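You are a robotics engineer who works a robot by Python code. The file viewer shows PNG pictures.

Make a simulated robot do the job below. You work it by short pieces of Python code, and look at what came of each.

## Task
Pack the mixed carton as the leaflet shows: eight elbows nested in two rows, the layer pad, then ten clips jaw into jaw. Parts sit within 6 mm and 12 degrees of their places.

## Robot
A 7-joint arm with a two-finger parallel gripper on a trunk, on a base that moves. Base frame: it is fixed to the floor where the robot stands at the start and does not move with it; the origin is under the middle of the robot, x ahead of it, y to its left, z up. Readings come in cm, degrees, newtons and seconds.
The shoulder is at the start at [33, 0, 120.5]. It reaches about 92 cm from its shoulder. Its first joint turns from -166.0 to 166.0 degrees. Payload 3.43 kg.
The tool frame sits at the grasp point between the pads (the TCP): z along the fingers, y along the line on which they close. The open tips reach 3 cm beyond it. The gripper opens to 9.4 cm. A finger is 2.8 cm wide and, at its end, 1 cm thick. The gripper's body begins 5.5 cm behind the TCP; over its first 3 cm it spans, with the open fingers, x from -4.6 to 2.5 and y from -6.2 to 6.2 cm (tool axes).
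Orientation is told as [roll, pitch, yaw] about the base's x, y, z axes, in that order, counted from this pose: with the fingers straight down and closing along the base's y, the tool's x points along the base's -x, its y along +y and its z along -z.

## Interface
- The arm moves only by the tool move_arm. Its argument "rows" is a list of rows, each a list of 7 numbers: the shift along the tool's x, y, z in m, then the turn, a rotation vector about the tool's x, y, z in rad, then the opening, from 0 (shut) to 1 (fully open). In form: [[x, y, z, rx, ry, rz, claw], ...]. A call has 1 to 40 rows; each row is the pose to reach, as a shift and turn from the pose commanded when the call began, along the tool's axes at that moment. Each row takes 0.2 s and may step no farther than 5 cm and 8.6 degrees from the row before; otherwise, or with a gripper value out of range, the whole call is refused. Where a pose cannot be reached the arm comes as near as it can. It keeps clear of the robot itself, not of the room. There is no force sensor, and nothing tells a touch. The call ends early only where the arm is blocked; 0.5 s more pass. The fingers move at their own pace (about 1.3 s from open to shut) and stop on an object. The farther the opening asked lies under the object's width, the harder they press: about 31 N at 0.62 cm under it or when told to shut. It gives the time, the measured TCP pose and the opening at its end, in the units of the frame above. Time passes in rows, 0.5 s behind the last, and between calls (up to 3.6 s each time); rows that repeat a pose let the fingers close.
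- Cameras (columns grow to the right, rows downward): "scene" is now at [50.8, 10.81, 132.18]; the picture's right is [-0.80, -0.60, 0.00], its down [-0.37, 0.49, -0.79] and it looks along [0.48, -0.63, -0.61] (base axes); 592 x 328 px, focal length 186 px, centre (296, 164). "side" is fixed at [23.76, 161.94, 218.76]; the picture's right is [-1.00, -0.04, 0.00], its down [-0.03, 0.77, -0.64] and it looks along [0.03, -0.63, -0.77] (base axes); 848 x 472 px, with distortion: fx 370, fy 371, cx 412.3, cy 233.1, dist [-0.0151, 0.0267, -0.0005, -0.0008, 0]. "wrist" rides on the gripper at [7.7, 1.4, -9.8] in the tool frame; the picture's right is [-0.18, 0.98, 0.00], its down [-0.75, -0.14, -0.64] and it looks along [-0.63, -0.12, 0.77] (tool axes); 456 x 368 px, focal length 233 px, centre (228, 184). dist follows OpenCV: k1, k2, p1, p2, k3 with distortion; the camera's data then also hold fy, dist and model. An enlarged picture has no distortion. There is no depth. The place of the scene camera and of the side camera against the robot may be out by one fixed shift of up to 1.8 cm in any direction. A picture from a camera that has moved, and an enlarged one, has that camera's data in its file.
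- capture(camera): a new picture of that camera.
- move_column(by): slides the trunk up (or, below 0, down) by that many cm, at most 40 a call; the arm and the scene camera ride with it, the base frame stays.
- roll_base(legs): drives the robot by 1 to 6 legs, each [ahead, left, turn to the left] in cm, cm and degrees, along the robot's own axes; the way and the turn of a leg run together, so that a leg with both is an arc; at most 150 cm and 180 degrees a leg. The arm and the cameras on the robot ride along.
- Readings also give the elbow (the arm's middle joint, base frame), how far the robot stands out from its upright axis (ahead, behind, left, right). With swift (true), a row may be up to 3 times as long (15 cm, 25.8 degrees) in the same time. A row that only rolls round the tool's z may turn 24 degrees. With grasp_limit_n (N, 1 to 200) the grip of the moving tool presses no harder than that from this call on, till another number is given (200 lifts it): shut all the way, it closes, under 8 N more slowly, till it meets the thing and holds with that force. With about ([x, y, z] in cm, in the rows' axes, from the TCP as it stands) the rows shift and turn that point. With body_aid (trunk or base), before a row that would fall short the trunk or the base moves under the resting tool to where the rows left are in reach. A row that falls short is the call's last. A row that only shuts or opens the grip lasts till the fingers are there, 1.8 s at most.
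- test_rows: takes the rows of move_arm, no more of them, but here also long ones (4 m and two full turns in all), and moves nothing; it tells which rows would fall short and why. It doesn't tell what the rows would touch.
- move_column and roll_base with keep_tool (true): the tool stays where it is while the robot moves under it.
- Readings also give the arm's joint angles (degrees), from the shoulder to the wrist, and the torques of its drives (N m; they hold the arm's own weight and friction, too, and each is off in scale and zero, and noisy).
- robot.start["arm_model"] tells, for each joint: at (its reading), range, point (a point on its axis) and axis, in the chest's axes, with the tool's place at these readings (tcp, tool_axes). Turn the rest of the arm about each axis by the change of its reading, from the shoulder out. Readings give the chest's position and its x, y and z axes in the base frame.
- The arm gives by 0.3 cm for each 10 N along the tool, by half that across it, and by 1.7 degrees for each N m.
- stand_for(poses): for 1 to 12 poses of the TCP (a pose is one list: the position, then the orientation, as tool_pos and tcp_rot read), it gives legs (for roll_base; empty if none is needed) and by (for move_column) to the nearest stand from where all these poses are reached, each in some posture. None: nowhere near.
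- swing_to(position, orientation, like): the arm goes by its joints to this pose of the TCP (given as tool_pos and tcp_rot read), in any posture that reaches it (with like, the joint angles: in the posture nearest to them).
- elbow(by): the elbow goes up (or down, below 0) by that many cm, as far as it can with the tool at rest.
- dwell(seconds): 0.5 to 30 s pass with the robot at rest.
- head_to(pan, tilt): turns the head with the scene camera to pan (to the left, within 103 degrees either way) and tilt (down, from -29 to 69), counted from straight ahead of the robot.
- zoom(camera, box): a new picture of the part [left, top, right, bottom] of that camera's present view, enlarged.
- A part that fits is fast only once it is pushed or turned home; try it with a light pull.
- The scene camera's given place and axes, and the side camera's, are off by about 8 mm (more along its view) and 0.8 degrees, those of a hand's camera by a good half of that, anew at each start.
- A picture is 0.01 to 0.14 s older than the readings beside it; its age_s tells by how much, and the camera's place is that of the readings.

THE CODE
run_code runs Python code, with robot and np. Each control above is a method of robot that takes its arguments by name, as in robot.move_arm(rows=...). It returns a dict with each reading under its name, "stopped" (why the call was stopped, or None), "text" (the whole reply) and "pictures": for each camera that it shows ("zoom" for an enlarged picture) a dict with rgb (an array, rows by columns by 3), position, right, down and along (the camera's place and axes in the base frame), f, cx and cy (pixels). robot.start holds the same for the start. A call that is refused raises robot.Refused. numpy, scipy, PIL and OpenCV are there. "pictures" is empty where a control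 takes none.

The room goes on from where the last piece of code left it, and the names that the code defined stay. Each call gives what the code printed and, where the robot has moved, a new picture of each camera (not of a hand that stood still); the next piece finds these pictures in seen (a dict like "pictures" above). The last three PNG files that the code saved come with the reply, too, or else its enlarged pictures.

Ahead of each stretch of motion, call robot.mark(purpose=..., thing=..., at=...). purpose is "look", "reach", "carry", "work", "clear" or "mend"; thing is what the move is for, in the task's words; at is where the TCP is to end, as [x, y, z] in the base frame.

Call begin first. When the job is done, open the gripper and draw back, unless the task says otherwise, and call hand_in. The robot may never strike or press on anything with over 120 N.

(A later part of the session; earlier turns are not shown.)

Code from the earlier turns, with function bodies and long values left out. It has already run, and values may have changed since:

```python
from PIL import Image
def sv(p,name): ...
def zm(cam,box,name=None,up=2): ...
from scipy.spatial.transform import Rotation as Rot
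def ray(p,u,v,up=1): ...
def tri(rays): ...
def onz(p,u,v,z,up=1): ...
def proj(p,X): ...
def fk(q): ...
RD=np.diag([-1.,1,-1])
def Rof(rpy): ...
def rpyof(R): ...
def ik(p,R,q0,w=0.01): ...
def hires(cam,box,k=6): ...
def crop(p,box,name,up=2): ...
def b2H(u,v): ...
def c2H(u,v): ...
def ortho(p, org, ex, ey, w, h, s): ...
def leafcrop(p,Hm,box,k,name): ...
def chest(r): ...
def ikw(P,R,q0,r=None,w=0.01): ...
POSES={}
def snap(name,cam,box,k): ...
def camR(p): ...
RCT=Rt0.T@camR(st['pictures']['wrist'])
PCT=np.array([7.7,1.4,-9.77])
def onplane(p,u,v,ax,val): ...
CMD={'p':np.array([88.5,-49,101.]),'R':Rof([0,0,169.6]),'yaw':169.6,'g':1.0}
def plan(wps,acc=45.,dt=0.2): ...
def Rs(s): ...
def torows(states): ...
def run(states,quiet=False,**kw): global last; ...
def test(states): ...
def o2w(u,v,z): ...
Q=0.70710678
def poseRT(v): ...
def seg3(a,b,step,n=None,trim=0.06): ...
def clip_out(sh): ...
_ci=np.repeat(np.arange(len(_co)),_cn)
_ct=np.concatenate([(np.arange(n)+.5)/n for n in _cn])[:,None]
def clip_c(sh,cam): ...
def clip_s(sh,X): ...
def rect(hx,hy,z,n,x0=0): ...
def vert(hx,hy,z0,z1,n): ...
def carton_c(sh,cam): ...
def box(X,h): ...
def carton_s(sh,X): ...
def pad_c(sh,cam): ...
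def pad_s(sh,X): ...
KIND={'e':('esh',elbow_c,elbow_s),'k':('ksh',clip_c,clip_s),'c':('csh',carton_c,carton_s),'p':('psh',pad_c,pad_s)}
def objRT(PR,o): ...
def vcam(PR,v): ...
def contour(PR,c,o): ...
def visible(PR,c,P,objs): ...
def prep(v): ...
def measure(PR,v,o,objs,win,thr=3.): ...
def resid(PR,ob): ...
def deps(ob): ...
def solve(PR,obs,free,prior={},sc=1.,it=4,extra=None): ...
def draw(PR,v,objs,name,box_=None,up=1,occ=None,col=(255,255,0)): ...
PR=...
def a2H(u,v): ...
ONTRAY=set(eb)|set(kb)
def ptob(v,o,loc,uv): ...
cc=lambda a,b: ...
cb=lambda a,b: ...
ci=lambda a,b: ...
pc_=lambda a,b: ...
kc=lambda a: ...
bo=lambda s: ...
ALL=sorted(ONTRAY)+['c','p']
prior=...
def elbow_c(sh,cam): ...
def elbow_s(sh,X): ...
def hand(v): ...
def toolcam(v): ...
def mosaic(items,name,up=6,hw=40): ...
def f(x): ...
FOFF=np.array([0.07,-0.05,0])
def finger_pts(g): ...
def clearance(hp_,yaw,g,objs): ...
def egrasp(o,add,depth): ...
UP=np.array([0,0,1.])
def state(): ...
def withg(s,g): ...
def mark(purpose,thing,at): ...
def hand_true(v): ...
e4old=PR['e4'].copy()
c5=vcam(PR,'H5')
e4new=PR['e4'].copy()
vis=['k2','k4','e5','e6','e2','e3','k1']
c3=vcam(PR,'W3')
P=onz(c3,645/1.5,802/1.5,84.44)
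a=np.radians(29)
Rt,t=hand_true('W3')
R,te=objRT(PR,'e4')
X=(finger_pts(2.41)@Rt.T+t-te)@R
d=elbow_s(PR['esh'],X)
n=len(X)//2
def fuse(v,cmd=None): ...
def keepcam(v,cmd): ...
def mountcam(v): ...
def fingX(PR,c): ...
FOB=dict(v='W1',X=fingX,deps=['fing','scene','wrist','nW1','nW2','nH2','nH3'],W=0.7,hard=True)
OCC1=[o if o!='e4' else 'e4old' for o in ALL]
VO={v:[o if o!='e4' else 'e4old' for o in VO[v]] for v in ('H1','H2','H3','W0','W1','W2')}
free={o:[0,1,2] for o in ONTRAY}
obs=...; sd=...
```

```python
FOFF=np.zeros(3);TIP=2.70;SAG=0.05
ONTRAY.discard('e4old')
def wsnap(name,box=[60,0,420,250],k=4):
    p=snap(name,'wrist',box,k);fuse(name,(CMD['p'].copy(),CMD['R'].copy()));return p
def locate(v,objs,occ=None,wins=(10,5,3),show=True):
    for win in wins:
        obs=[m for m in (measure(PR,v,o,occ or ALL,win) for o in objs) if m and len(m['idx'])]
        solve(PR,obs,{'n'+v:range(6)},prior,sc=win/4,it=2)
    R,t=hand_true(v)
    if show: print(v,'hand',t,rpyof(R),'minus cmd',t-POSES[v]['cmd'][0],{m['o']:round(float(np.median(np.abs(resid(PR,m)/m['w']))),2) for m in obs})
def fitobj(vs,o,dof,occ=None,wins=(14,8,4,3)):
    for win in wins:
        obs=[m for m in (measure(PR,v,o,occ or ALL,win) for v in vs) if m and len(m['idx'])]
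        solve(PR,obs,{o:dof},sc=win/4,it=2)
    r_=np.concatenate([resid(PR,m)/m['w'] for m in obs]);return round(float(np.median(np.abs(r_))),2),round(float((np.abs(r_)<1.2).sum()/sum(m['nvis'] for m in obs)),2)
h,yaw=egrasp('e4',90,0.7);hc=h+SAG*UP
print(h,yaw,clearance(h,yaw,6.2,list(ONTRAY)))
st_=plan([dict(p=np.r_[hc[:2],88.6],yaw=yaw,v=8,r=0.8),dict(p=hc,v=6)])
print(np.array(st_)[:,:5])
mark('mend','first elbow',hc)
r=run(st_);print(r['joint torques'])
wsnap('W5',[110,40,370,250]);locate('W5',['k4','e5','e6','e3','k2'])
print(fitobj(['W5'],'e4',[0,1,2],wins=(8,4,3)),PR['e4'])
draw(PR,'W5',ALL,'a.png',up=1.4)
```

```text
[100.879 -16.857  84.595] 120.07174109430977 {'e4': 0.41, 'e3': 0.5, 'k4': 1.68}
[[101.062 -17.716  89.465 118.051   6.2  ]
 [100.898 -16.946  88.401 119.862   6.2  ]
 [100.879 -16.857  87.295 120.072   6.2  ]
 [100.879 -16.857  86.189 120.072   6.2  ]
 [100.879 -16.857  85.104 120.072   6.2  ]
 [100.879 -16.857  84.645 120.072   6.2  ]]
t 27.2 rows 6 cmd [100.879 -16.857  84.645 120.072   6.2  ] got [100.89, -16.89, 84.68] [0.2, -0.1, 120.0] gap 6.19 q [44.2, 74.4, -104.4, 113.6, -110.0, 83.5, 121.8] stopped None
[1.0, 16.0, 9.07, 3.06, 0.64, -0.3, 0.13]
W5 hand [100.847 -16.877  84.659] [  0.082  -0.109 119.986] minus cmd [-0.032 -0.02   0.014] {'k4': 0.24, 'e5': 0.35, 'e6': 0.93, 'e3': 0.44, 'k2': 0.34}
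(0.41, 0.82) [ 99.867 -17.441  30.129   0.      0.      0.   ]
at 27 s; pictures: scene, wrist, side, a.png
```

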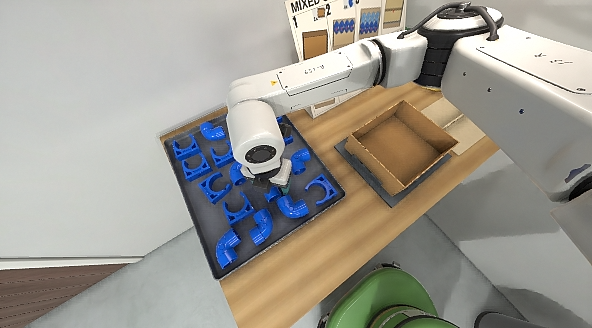

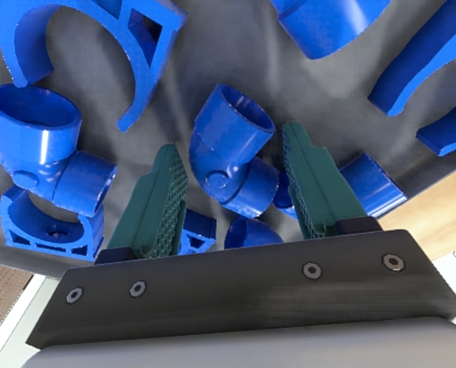

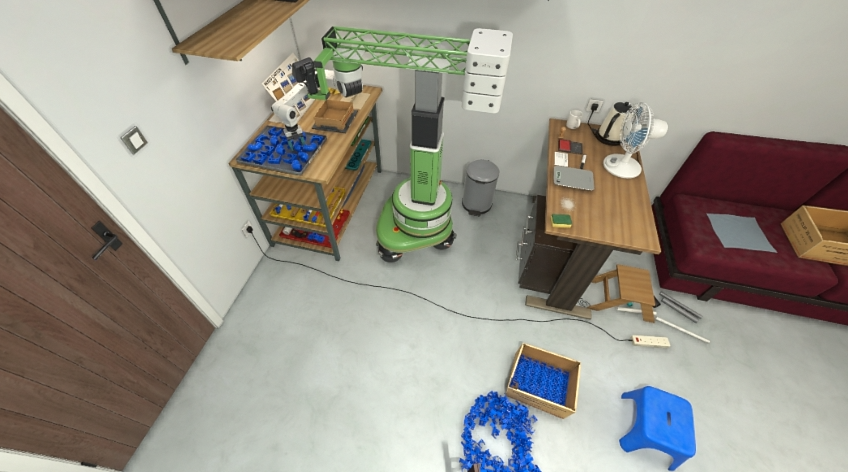

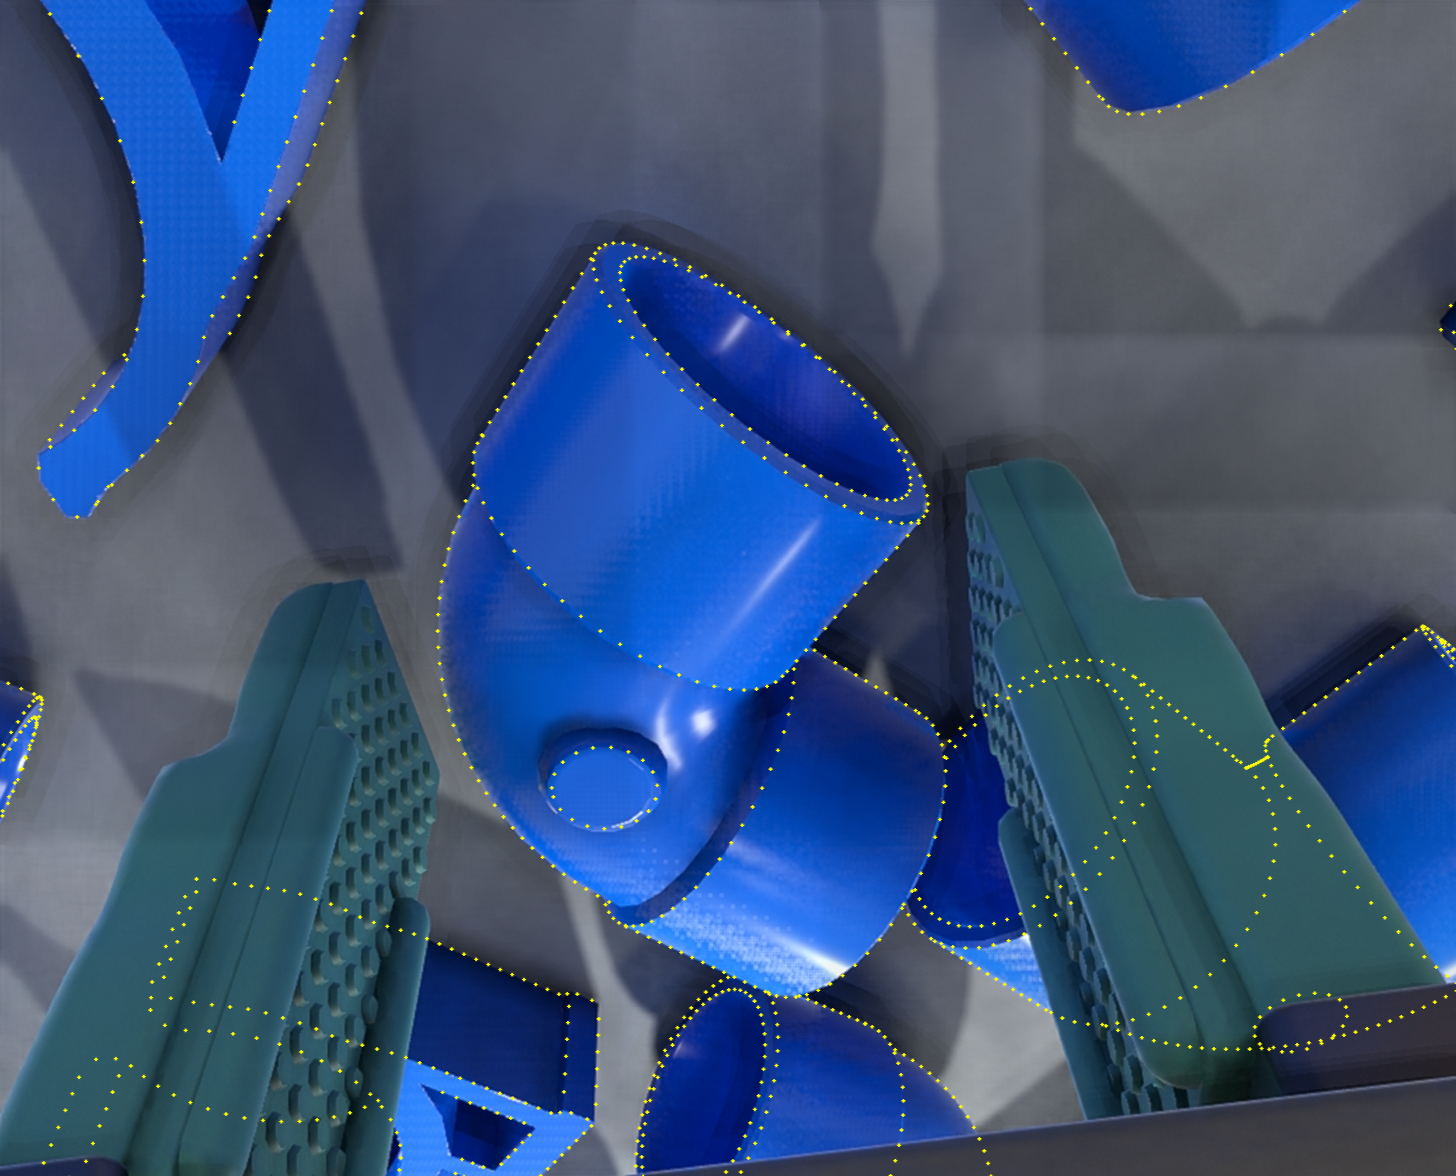

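```python
def inhand(v,o):
    Rt,t=hand_true(v);R,te=objRT(PR,o);return Rt.T@R,Rt.T@(te-t)
mark('reach','first elbow',CMD['p'])
r=run([withg(state(),0)]);print(r['joint torques'])
wsnap('W6',[110,40,370,250]);locate('W6',['k4','e5','e6','e3','k2'])
ONTRAY.discard('e4');PR['e4'][3]=82.595
print(fitobj(['W6'],'e4',range(6),wins=(14,8,4,3)),PR['e4'])
print(inhand('W6','e4'))
draw(PR,'W6',ALL,'a.png',up=1.4)
```

```text
t 28.3 rows 1 cmd [100.879 -16.857  84.645 120.072   0.   ] got [100.71, -16.79, 84.64] [0.2, -0.1, 120.0] gap 4.93 q [44.1, 74.4, -104.5, 113.6, -110.0, 83.6, 121.9] stopped None
[0.65, 16.11, 9.24, 2.55, 0.66, -0.27, 0.1]
W6 hand [100.801 -16.819  84.624] [  0.122  -0.096 119.991] minus cmd [-0.078  0.038 -0.021] {'k4': 0.36, 'e5': 0.49, 'e6': 0.95, 'e3': 0.27, 'k2': 0.48}
(0.47, 0.84) [ 99.815 -17.415  29.463  82.597  -0.075   0.218]
(array([[ 0.009, -1.   , -0.003],
       [-1.   , -0.009, -0.002],
       [ 0.002,  0.003, -1.   ]]), array([0.027, 1.148, 2.03 ]))
at 28 s; pictures: scene, wrist, side, a.png
```

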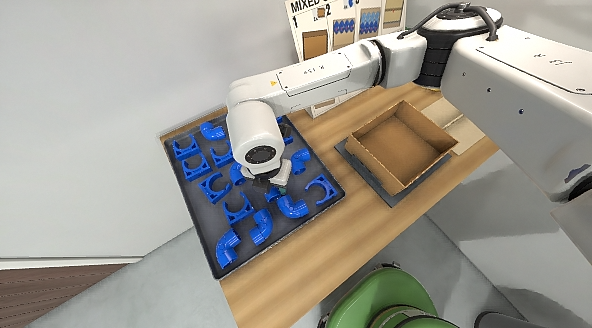

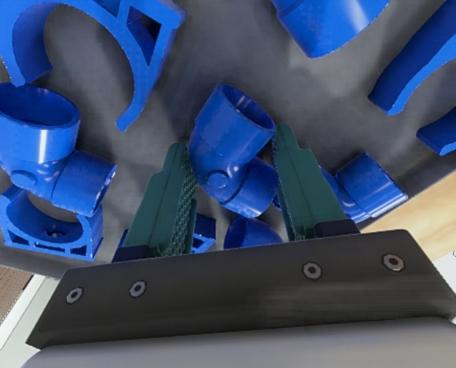

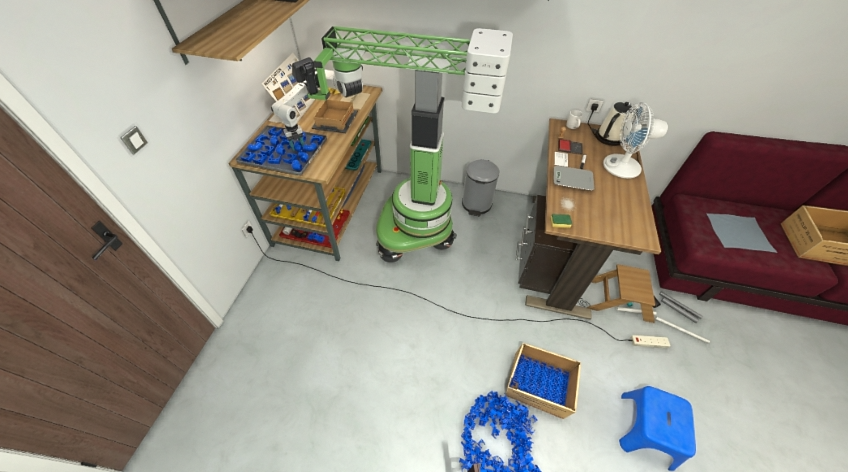

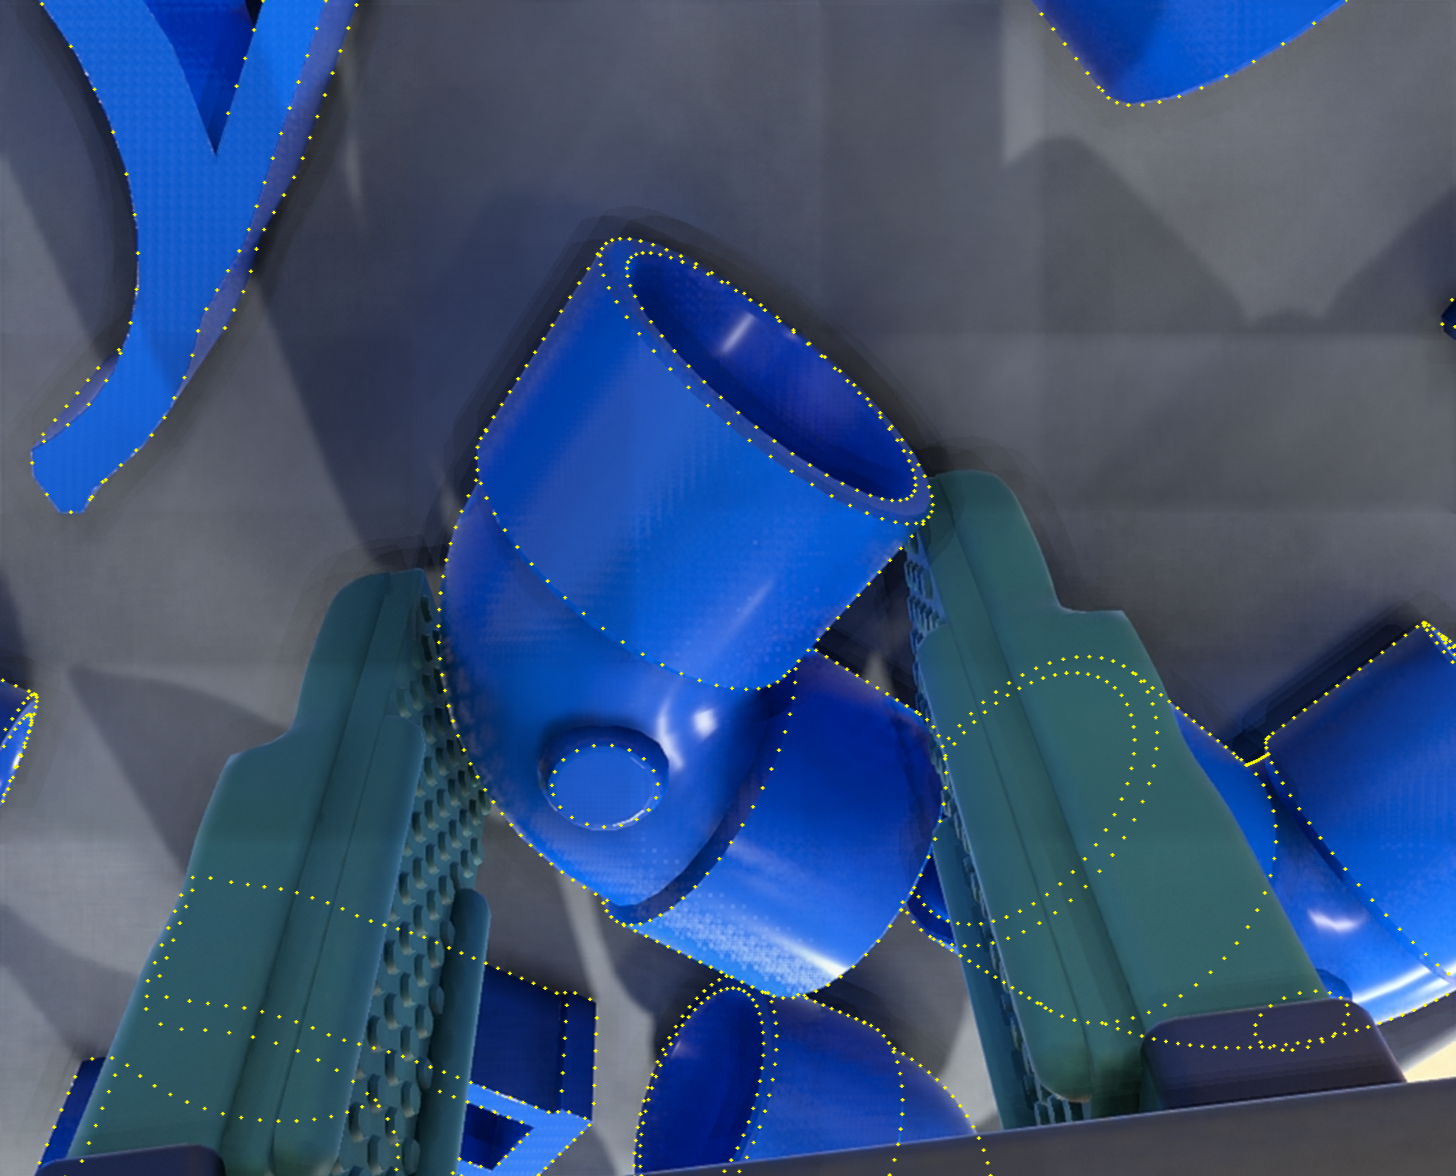

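```python
def c2w(X,Y,z=0):
    R,t=objRT(PR,'c');p=t+R@[X,Y,0];p[2]=z;return p
def w2c(p):
    R,t=objRT(PR,'c');return R.T@(np.array(p)-t)
def cpose(o):
    R,t=objRT(PR,o);q=w2c(t);return np.r_[q[:2],(PR[o][2]-PR['c'][2]+180)%360-180,t[2],PR[o][4:]]
FLOOR=PR['c'][3]-PR['csh'][3];EQ=FLOOR+PR['esh'][2];print(FLOOR,EQ)
def handfor(ih,X,Y,phi,z,near=170):
    """upright hand pose that puts the held part's origin at carton X,Y (height z), turned by phi in the carton"""
    Rr,tr=ih
    a=(RD@Rr)[:,0];rel=np.degrees(np.arctan2(a[1],a[0]))
    yaw=PR['c'][2]+phi-rel;yaw=(yaw-near+180)%360-180+near
    return c2w(X,Y,z)-Rof([0,0,yaw])@tr+SAG*UP,yaw
def carry(o,ih):
    R=CMD['R']@ih[0];t=CMD['p']-SAG*UP+CMD['R']@ih[1];e=Rot.from_matrix(R).as_euler('ZYX',degrees=True)
    PR[o]=np.array([t[0],t[1],e[0],t[2],e[2],e[1]])
IH=inhand('W6','e4')
hc,yaw=handfor(IH,4.42,-7.05,90,EQ);print(hc,yaw)
p0=CMD['p'].copy()
st_=plan([dict(p=np.r_[p0[:2],94.5],v=16,r=5),dict(p=np.r_[hc[:2],94.5],yaw=yaw,v=24,r=1.5),dict(p=np.r_[hc[:2],92.8],v=10)])
test(st_)
mark('carry','first elbow',hc)
r=run(st_)
wsnap('W7',[40,0,400,250]);carry('e4',IH);locate('W7',['c'])
print(fitobj(['W7'],'e4',range(6),wins=(10,6,3)),cpose('e4'));print(inhand('W7','e4'))
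draw(PR,'W7',ALL,'a.png',up=1.2)
```

```text
81.65415437037989 83.54954952336344
[ 87.214 -55.513  85.63 ] 170.21540426055248
16 every row is in reach
t 31.9 rows 16 cmd [ 87.214 -55.513  92.8   170.215   0.   ] got [87.22, -55.61, 92.77] [0.0, -0.1, 170.2] gap 4.93 q [100.4, 89.6, -101.4, 106.6, -93.6, 79.2, 5.7] stopped None
W7 hand [ 87.169 -55.573  92.804] [ -0.063  -0.076 170.107] minus cmd [-0.045 -0.06   0.004] {'c': 0.3}
(0.43, 0.79) [ 4.368 -7.116 89.843 90.752  0.103 -0.2  ]
(array([[ 0.01 , -1.   ,  0.   ],
       [-1.   , -0.01 ,  0.002],
       [-0.002, -0.   , -1.   ]]), array([0.014, 1.149, 2.051]))
at 32 s; pictures: scene, wrist, side, a.png
```

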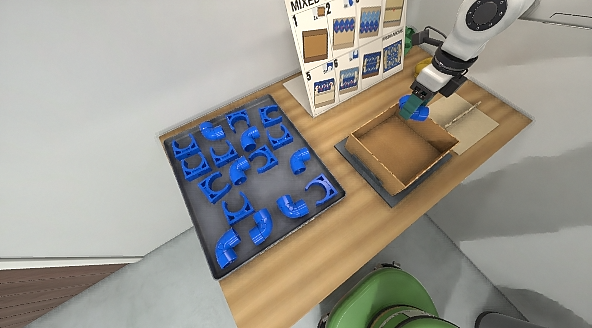

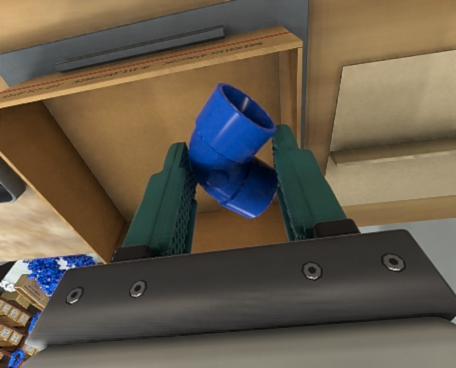

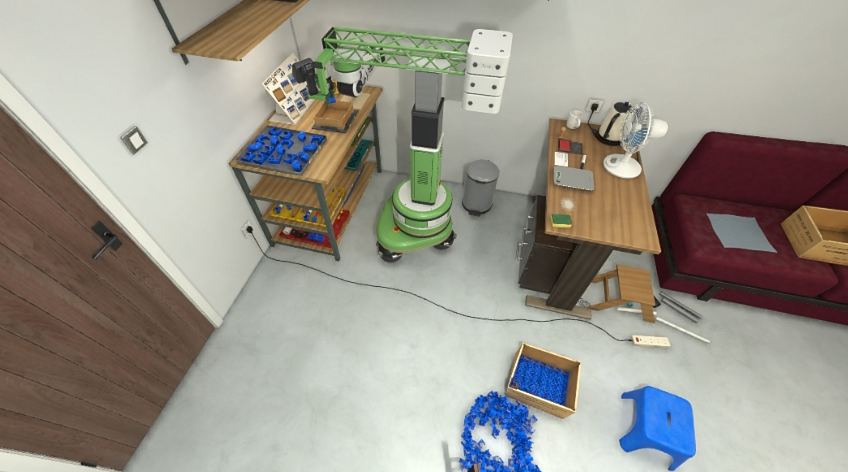

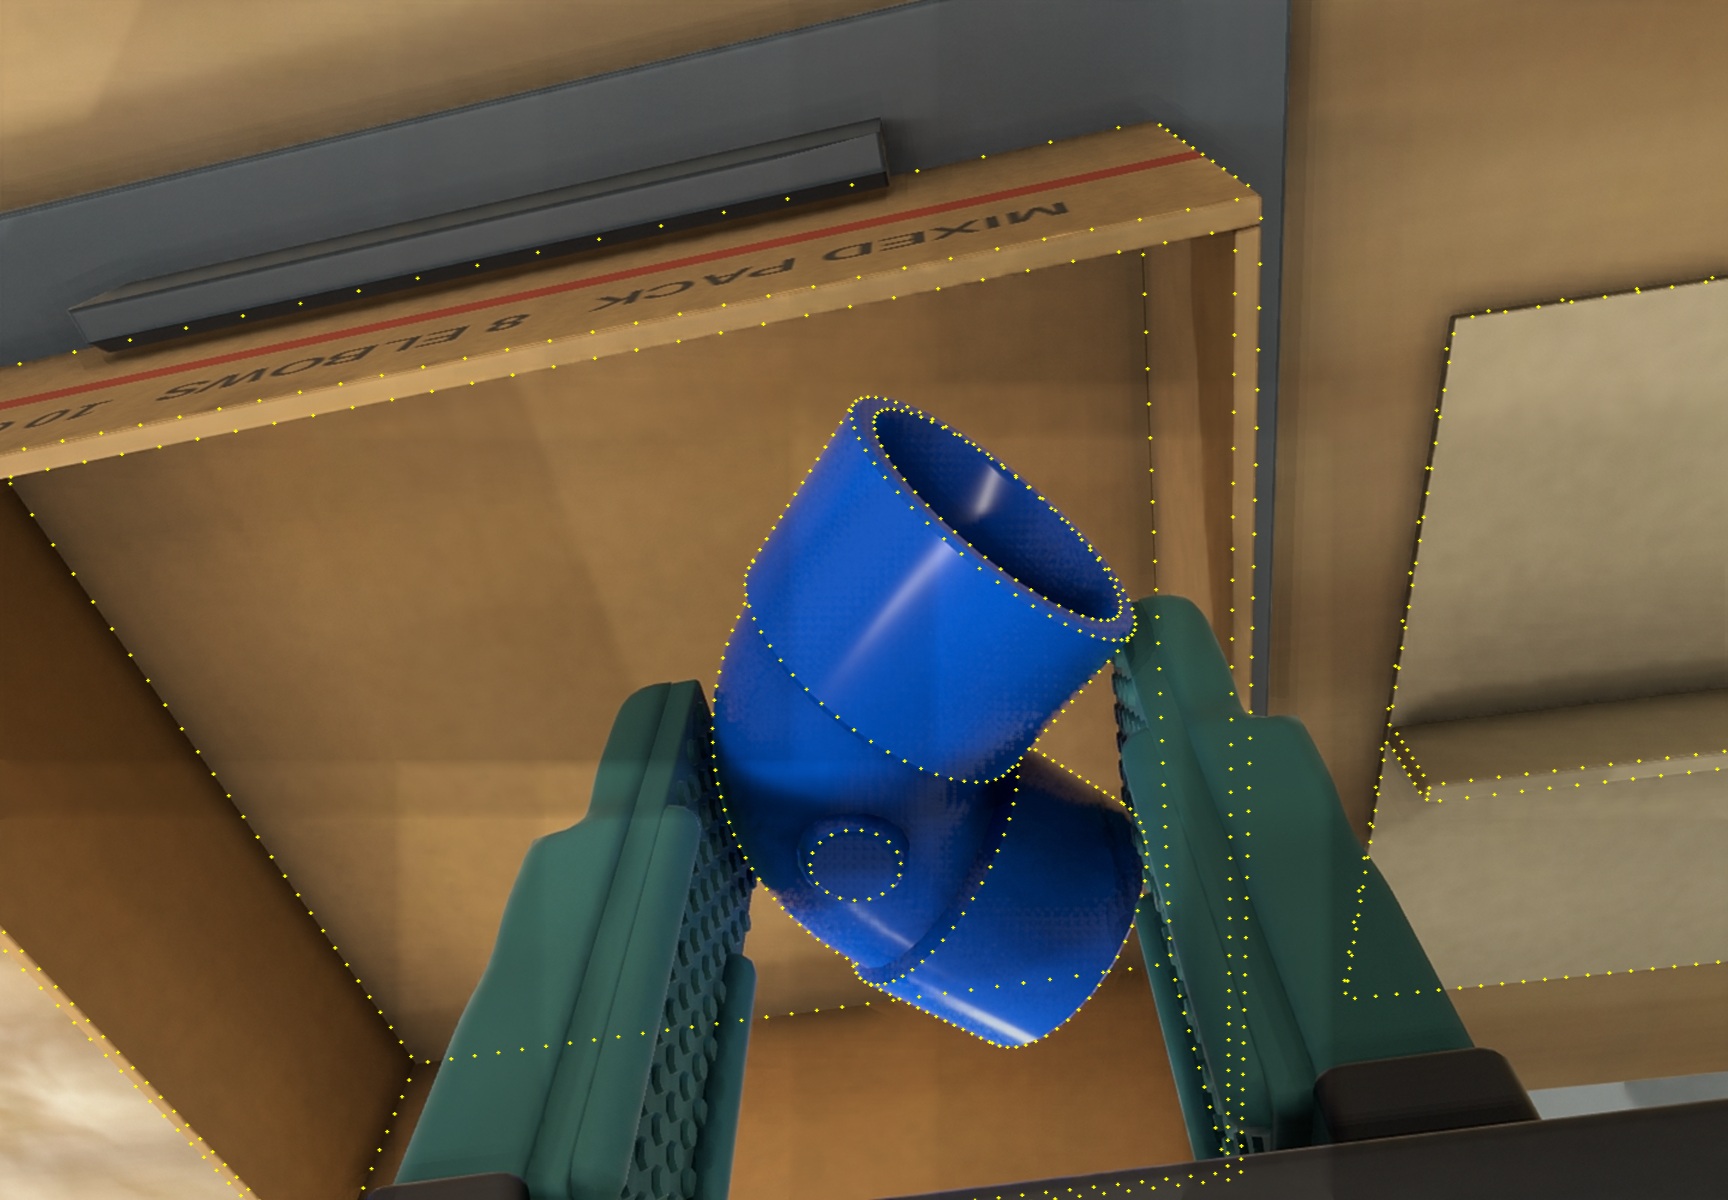

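```python
IH=inhand('W7','e4')
hc,yaw=handfor(IH,4.45,-6.8,90,EQ+0.03);print(hc,yaw)
mark('carry','first elbow',hc)
r=run(plan([dict(p=np.r_[hc[:2],91],yaw=yaw,v=10,r=1),dict(p=hc,v=8)]));print(r['joint torques'])
carry('e4',IH)
assert abs(r['tool_pos'][2]-hc[2])<0.3
mark('clear','first elbow',hc)
GO=5.8
r=run([withg(state(),GO)])
wsnap('W8',[40,0,400,250]);locate('W8',['c'])
print(fitobj(['W8'],'e4',range(6),wins=(10,6,3)),cpose('e4'))
draw(PR,'W8',ALL,'a.png',up=1.2)
```

```text
[ 87.3   -55.273  85.681] 170.26447436628936
t 33.6 rows 6 cmd [ 87.3   -55.273  85.681 170.264   0.   ] got [87.34, -55.26, 85.61] [0.0, -0.1, 170.2] gap 4.93 q [99.3, 83.0, -107.1, 103.4, -101.0, 75.3, 5.7] stopped None
[0.47, 18.12, 9.81, 1.0, 0.71, -0.28, 0.18]
t 34.3 rows 1 cmd [ 87.3   -55.273  85.681 170.264   5.8  ] got [87.21, -55.28, 85.42] [0.0, -0.1, 170.2] gap 5.82 q [99.3, 83.0, -107.1, 103.3, -101.0, 75.2, 5.6] stopped None
W8 hand [ 87.251 -55.336  85.611] [ -0.045  -0.106 170.141] minus cmd [-0.049 -0.063 -0.07 ] {'c': 0.42}
(0.51, 0.87) [ 4.396 -6.857 89.769 83.551 -0.13  -0.046]
at 34 s; pictures: scene, wrist, side, a.png
```

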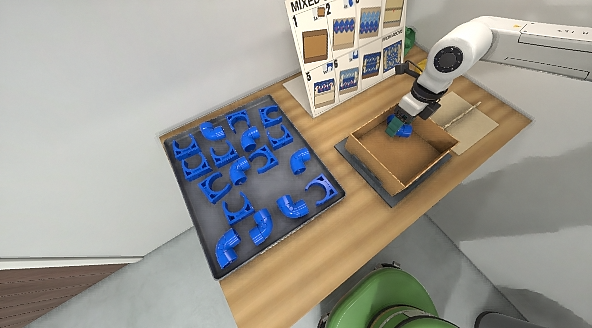

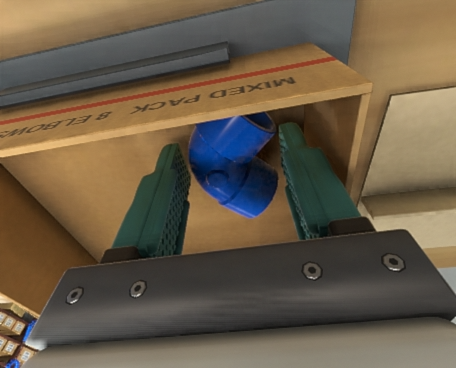

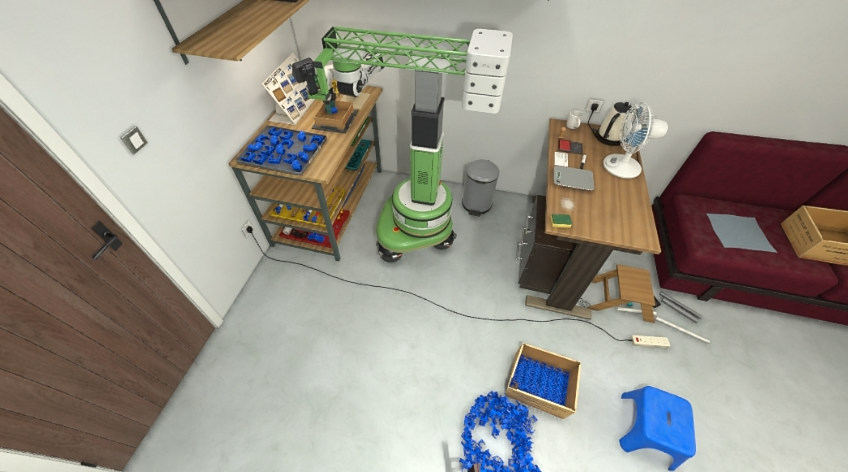

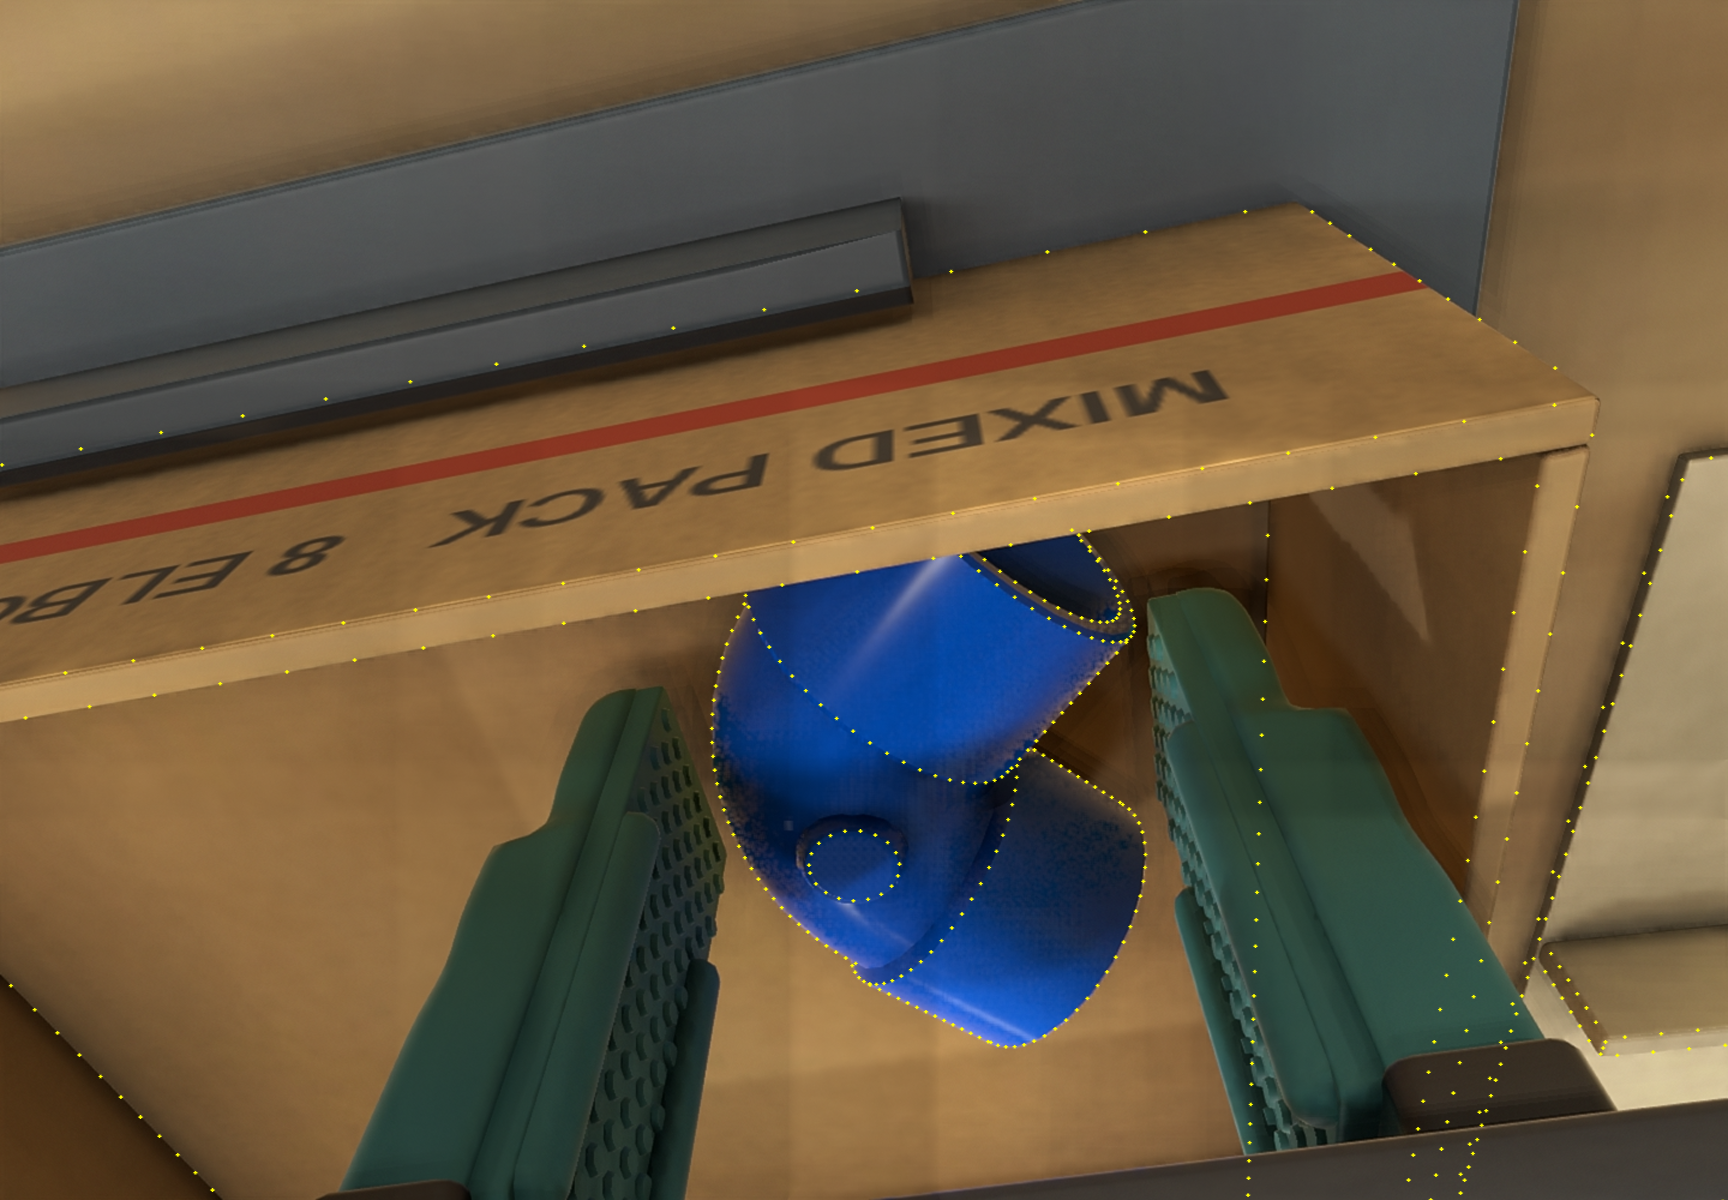

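```python
def surf_elbow():
    sh=PR['esh'];P=[];ph=np.linspace(0,2*np.pi,24,endpoint=False)[:,None];Z=np.array([0,0,1.])
    for k in (1,-1):
        d=np.array([-Q,k*Q,0]);e=np.array([Q,k*Q,0])
        for a in np.linspace(sh[3],sh[4]-.02,6): P.append(sh[0]*e+a*d+sh[2]*(np.cos(ph)*e+np.sin(ph)*Z))
    for t in np.radians(np.linspace(-45,45,15)):
        e=np.array([np.cos(t),np.sin(t),0]);P.append(sh[0]*e+sh[1]*(np.cos(ph)*e+np.sin(ph)*Z))
    return np.vstack(P)
def surf_clip():
    o=clip_out(PR['ksh']);d=np.roll(o,-1,0)-o;p=np.vstack([o[_ci]+d[_ci]*_ct,o]);H=PR['ksh'][21]
    return np.vstack([np.c_[p,np.full(len(p),z)] for z in np.linspace(-H/2,H/2,4)])
def surf_pad():
    sh=PR['psh'];return np.vstack(rect(sh[0],sh[1],-sh[2],60)[0]+rect(sh[0],sh[1],0,60)[0])
def sdfmin(X,o):
    R,t=objRT(PR,o);k=KIND[o[0]];return float(k[2](PR[k[0]],(X-t)@R).min())
def pathclear(states,held=None,ih=None,g=None,n=3,verbose=True):
    S=np.array([state()]+list(states));out={}
    body=np.array([[x,y,z] for x in (-4.6,-2.3,0,2.5) for y in np.linspace(-6.2,6.2,9) for z in (-5.4,)]+[[x,y,-8] for x in (5,8,10) for y in (-2,1,4)])
    for i in range(len(S)-1):
        for a in np.linspace(0,1,n+1)[1:]:
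            s=S[i]+(S[i+1]-S[i])*a;R=Rs(s);t=s[:3]-SAG*UP
            F=np.vstack([finger_pts(g or s[4]),body])@R.T+t
            sets=[('f',F)]
            if held: sets.append(('h',({'e':surf_elbow,'k':surf_clip,'p':surf_pad}[held[0]]()@ih[0].T+ih[1])@R.T+t))
            for o in ALL:
                if o==held or np.linalg.norm(objRT(PR,o)[1][:2]-t[:2])>(24 if o[0] in 'cp' else 16): continue
                for nm,X in sets:
                    d=sdfmin(X,o)
                    if d<out.get(nm+':'+o,(9,))[0]: out[nm+':'+o]=(round(d,2),i)
    out=dict(sorted(out.items(),key=lambda a:a[1])[:6])
    if verbose: print('clear',out)
    return out
def fetch_plan(hc,yaw,top=92.8,r1=3.,g=None):
    p0=CMD['p'].copy()
    w=[dict(p=np.r_[p0[:2],top],v=16,r=r1),dict(p=np.r_[hc[:2],top],yaw=yaw,v=24,r=min(5,top-hc[2]-3.2)),dict(p=hc,v=9)]
    return plan(w)
def eaim(o,add,depth):
    h,yaw=egrasp(o,add,depth);a=np.radians(PR[o][2]);h[:2]-=0.07*np.array([np.cos(a),np.sin(a)]);return h+SAG*UP,yaw
hc,yaw=eaim('e5',90,0.6);st_=fetch_plan(hc,yaw);test(st_);pathclear(st_)
mark('reach','second elbow',hc)
r=run(st_);print(r['joint torques'])
wsnap('W9',[110,40,370,250]);locate('W9',['e5','k4','k1','k5','e3'])
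print(inhand('W9','e5')[1])
```

```text
16 every row is in reach
clear {'f:e4': (0.19, 0), 'f:c': (0.24, 1), 'f:e5': (0.32, 14), 'f:k1': (1.71, 13), 'f:k4': (1.78, 15), 'f:k5': (2.0, 13)}
t 37.9 rows 16 cmd [100.985 -27.059  84.745 111.721   5.8  ] got [100.93, -27.03, 84.59] [-0.1, -0.1, 111.5] gap 5.82 q [59.4, 74.9, -104.3, 112.6, -109.5, 83.1, 113.9] stopped None
[1.08, 16.39, 9.47, 3.07, 0.69, -0.21, 0.2]
W9 hand [100.932 -27.037  84.683] [ -0.032  -0.061 111.562] minus cmd [-0.053  0.022 -0.063] {'e5': 0.54, 'k4': 0.45, 'k1': 0.4, 'k5': 0.11, 'e3': 2.02}
[0.045 1.06  2.087]
at 38 s; pictures: scene, wrist, side, 202_zoom.png, 203_zoom.png, 204_zoom.png
```

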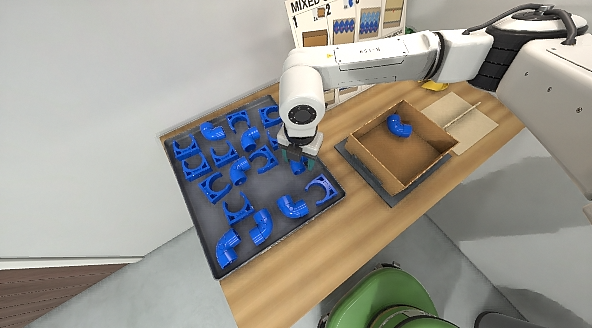

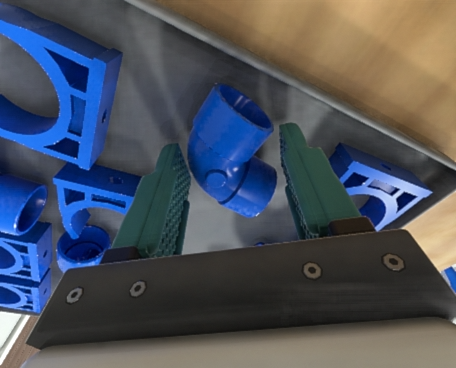

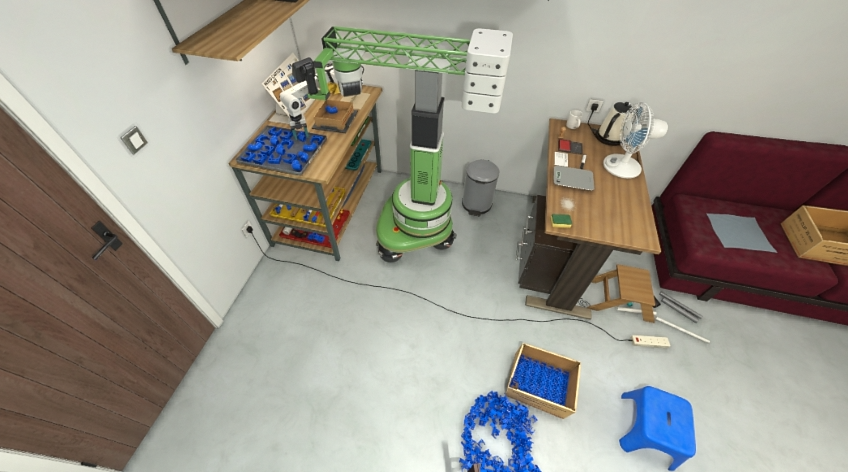

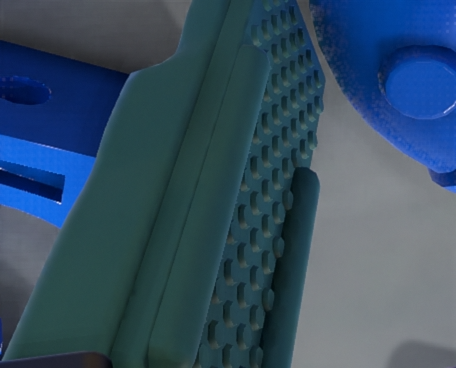

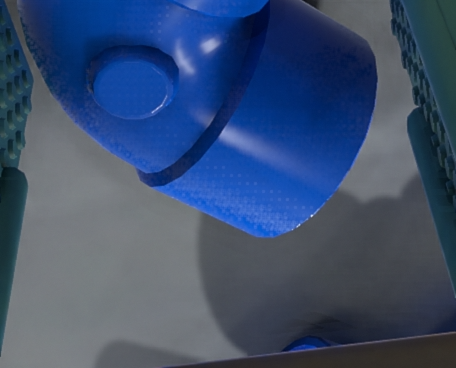

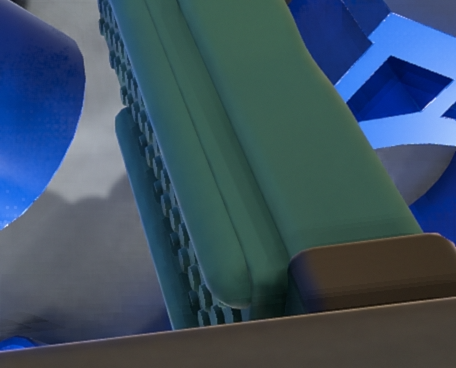

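```python
def blank(): Image.fromarray(np.zeros((8,8,3),np.uint8)).save('a.png')
def grip(o,thing,lo,hi,v,force=None):
    mark('reach',thing,CMD['p'])
    r=run([withg(state(),0)],**({'grasp_limit_n':force} if force else {}))
    assert lo<r['finger_gap']<hi and abs(r['tool_pos'][2]-CMD['p'][2])<0.35,'odd grip'
    z=objRT(PR,o)[1][2];ONTRAY.discard(o);PR[o][3]=z
    wsnap(v,[110,40,370,250])
    near=[k for k in ONTRAY if np.linalg.norm(PR[k][:2]-CMD['p'][:2])<16]
    if near: locate(v,near)
    print(fitobj([v],o,range(6),wins=(16,10,5,3)))
    ih=inhand(v,o);print('in hand',ih[1],Rot.from_matrix(RD@ih[0]).as_euler('ZYX',degrees=True));return ih
def carry_plan(hc,yaw,top=94.3,r1=5,r2=2.,vend=8,via=None):
    p0=CMD['p'].copy()
    return plan([dict(p=np.r_[p0[:2],top],v=16,r=r1),dict(p=np.r_[hc[:2],top],yaw=yaw,v=24,r=r2),dict(p=hc,v=vend)])
IH=grip('e5','second elbow',4.7,5.1,'W10')
hc,yaw=handfor(IH,4.42,-0.35,90,EQ+0.2)
st_=carry_plan(hc,yaw,r2=2.5,vend=10);test(st_);cl=pathclear(st_,'e5',IH,4.93)
assert min(v[0] for v in cl.values())>0.1
mark('carry','second elbow',hc)
r=run(st_);print(r['joint torques'])
wsnap('W11',[40,0,400,250]);carry('e5',IH);locate('W11',['c'])
print(fitobj(['W11'],'e5',range(6),wins=(10,6,3)),cpose('e5'));print(fitobj(['W11'],'e4',[0,1,2],wins=(6,3)),cpose('e4'))
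draw(PR,'W11',ALL,'a.png',up=1.)
```

```text
t 39.1 rows 1 cmd [100.985 -27.059  84.745 111.721   0.   ] got [100.97, -27.05, 84.62] [-0.1, -0.2, 111.5] gap 4.9 q [59.4, 74.9, -104.3, 112.5, -109.4, 83.1, 113.8] stopped None
W10 hand [100.974 -27.052  84.702] [ -0.017  -0.103 111.562] minus cmd [-0.011  0.007 -0.044] {'k1': 0.23, 'k5': 0.05, 'k4': 0.18, 'e3': 2.5}
(0.49, 0.84)
in hand [-0.003  1.145  2.131] [-90.087   0.151  -0.021]
17 every row is in reach
clear {'h:c': (0.2, 16), 'f:e4': (0.48, 16), 'f:c': (1.53, 16), 'h:e4': (1.54, 16), 'f:k1': (1.71, 0), 'h:k1': (1.71, 0)}
t 42.8 rows 17 cmd [ 88.451 -48.931  85.93  169.774   0.   ] got [88.45, -48.95, 85.88] [0.1, 0.2, 169.7] gap 4.91 q [96.4, 83.0, -107.9, 112.6, -103.9, 76.3, 18.4] stopped None
[0.77, 17.35, 9.75, 1.57, 0.63, -0.32, 0.15]
W11 hand [ 88.443 -48.964  85.903] [  0.077   0.096 169.705] minus cmd [-0.008 -0.032 -0.027] {'c': 0.67}
(0.44, 0.85) [ 4.424 -0.386 89.857 83.772 -0.261 -0.037]
(0.47, 0.82) [ 4.389 -6.862 89.601 83.551 -0.13  -0.046]
at 43 s; pictures: scene, wrist, side, a.png
```

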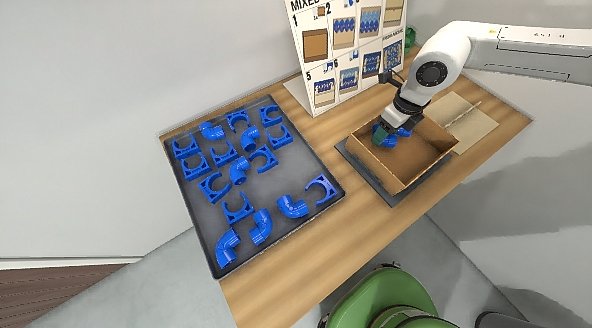

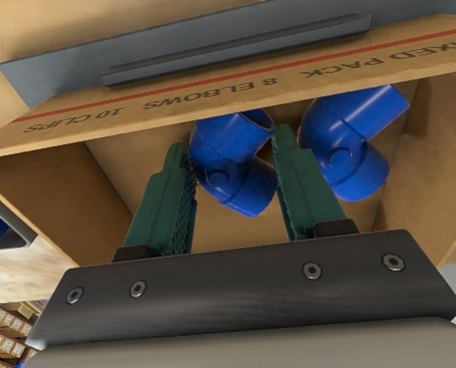

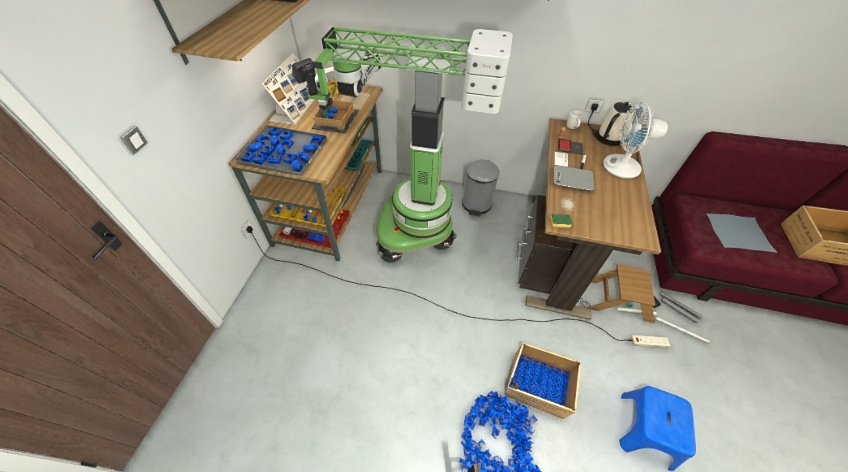

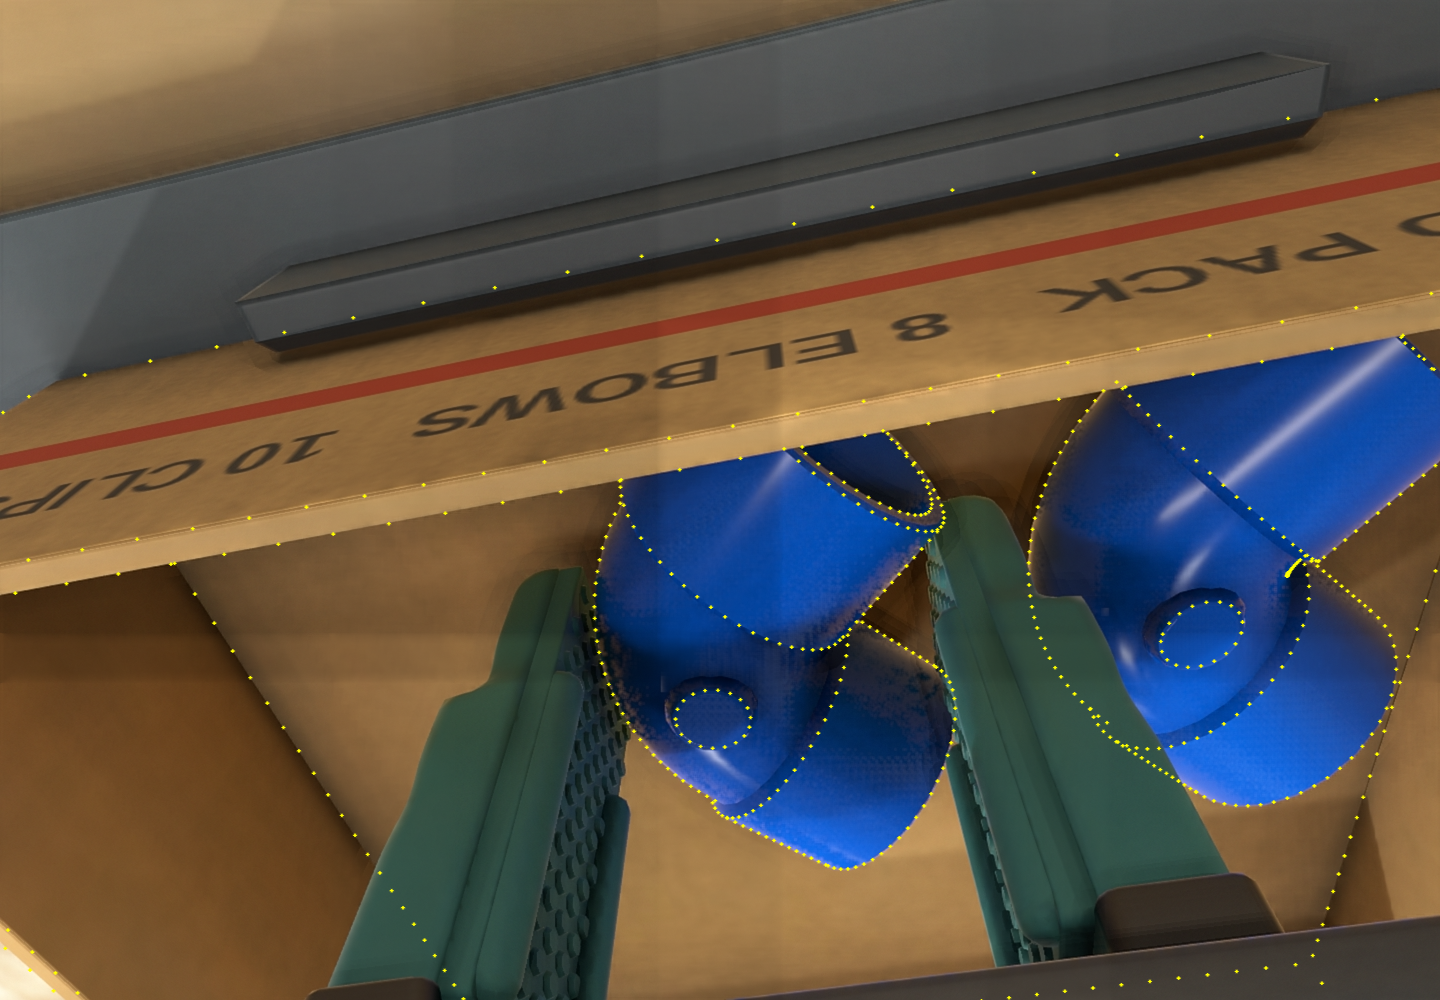

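```python
CY=poseRT(PR['c'])[0][:,1];CX=poseRT(PR['c'])[0][:,0]
hc=CMD['p']-2.22*CY
mark('work','first elbow',hc)
r=run(plan([dict(p=hc,v=3.5)]));print(r['joint torques'])
PR['e4'][:2]-=1.8*CY[:2]
wsnap('W12',[60,0,456,250]);carry('e5',IH);locate('W12',['c'])
print(fitobj(['W12'],'e5',range(6),wins=(10,6,3)),cpose('e5'));print(fitobj(['W12'],'e4',[0,1,2],wins=(20,12,6,3)),cpose('e4'))
draw(PR,'W12',ALL,'a.png',up=1.)
```

```text
t 43.9 rows 4 cmd [ 88.053 -51.115  85.93  169.774   0.   ] got [88.15, -51.04, 85.83] [0.1, 0.2, 169.7] gap 4.91 q [97.5, 83.4, -107.8, 109.7, -102.7, 75.4, 14.3] stopped None
[0.78, 18.0, 9.72, 1.73, 0.69, -0.31, 0.12]
W12 hand [ 88.083 -51.135  85.834] [  0.072   0.169 169.743] minus cmd [ 0.03  -0.019 -0.097] {'c': 0.45}
(0.43, 0.85) [ 4.464 -2.588 89.878 83.705 -0.359  0.004]
(0.39, 0.83) [ 4.386 -8.621 89.409 83.551 -0.13  -0.046]
at 44 s; pictures: scene, wrist, side, a.png
```

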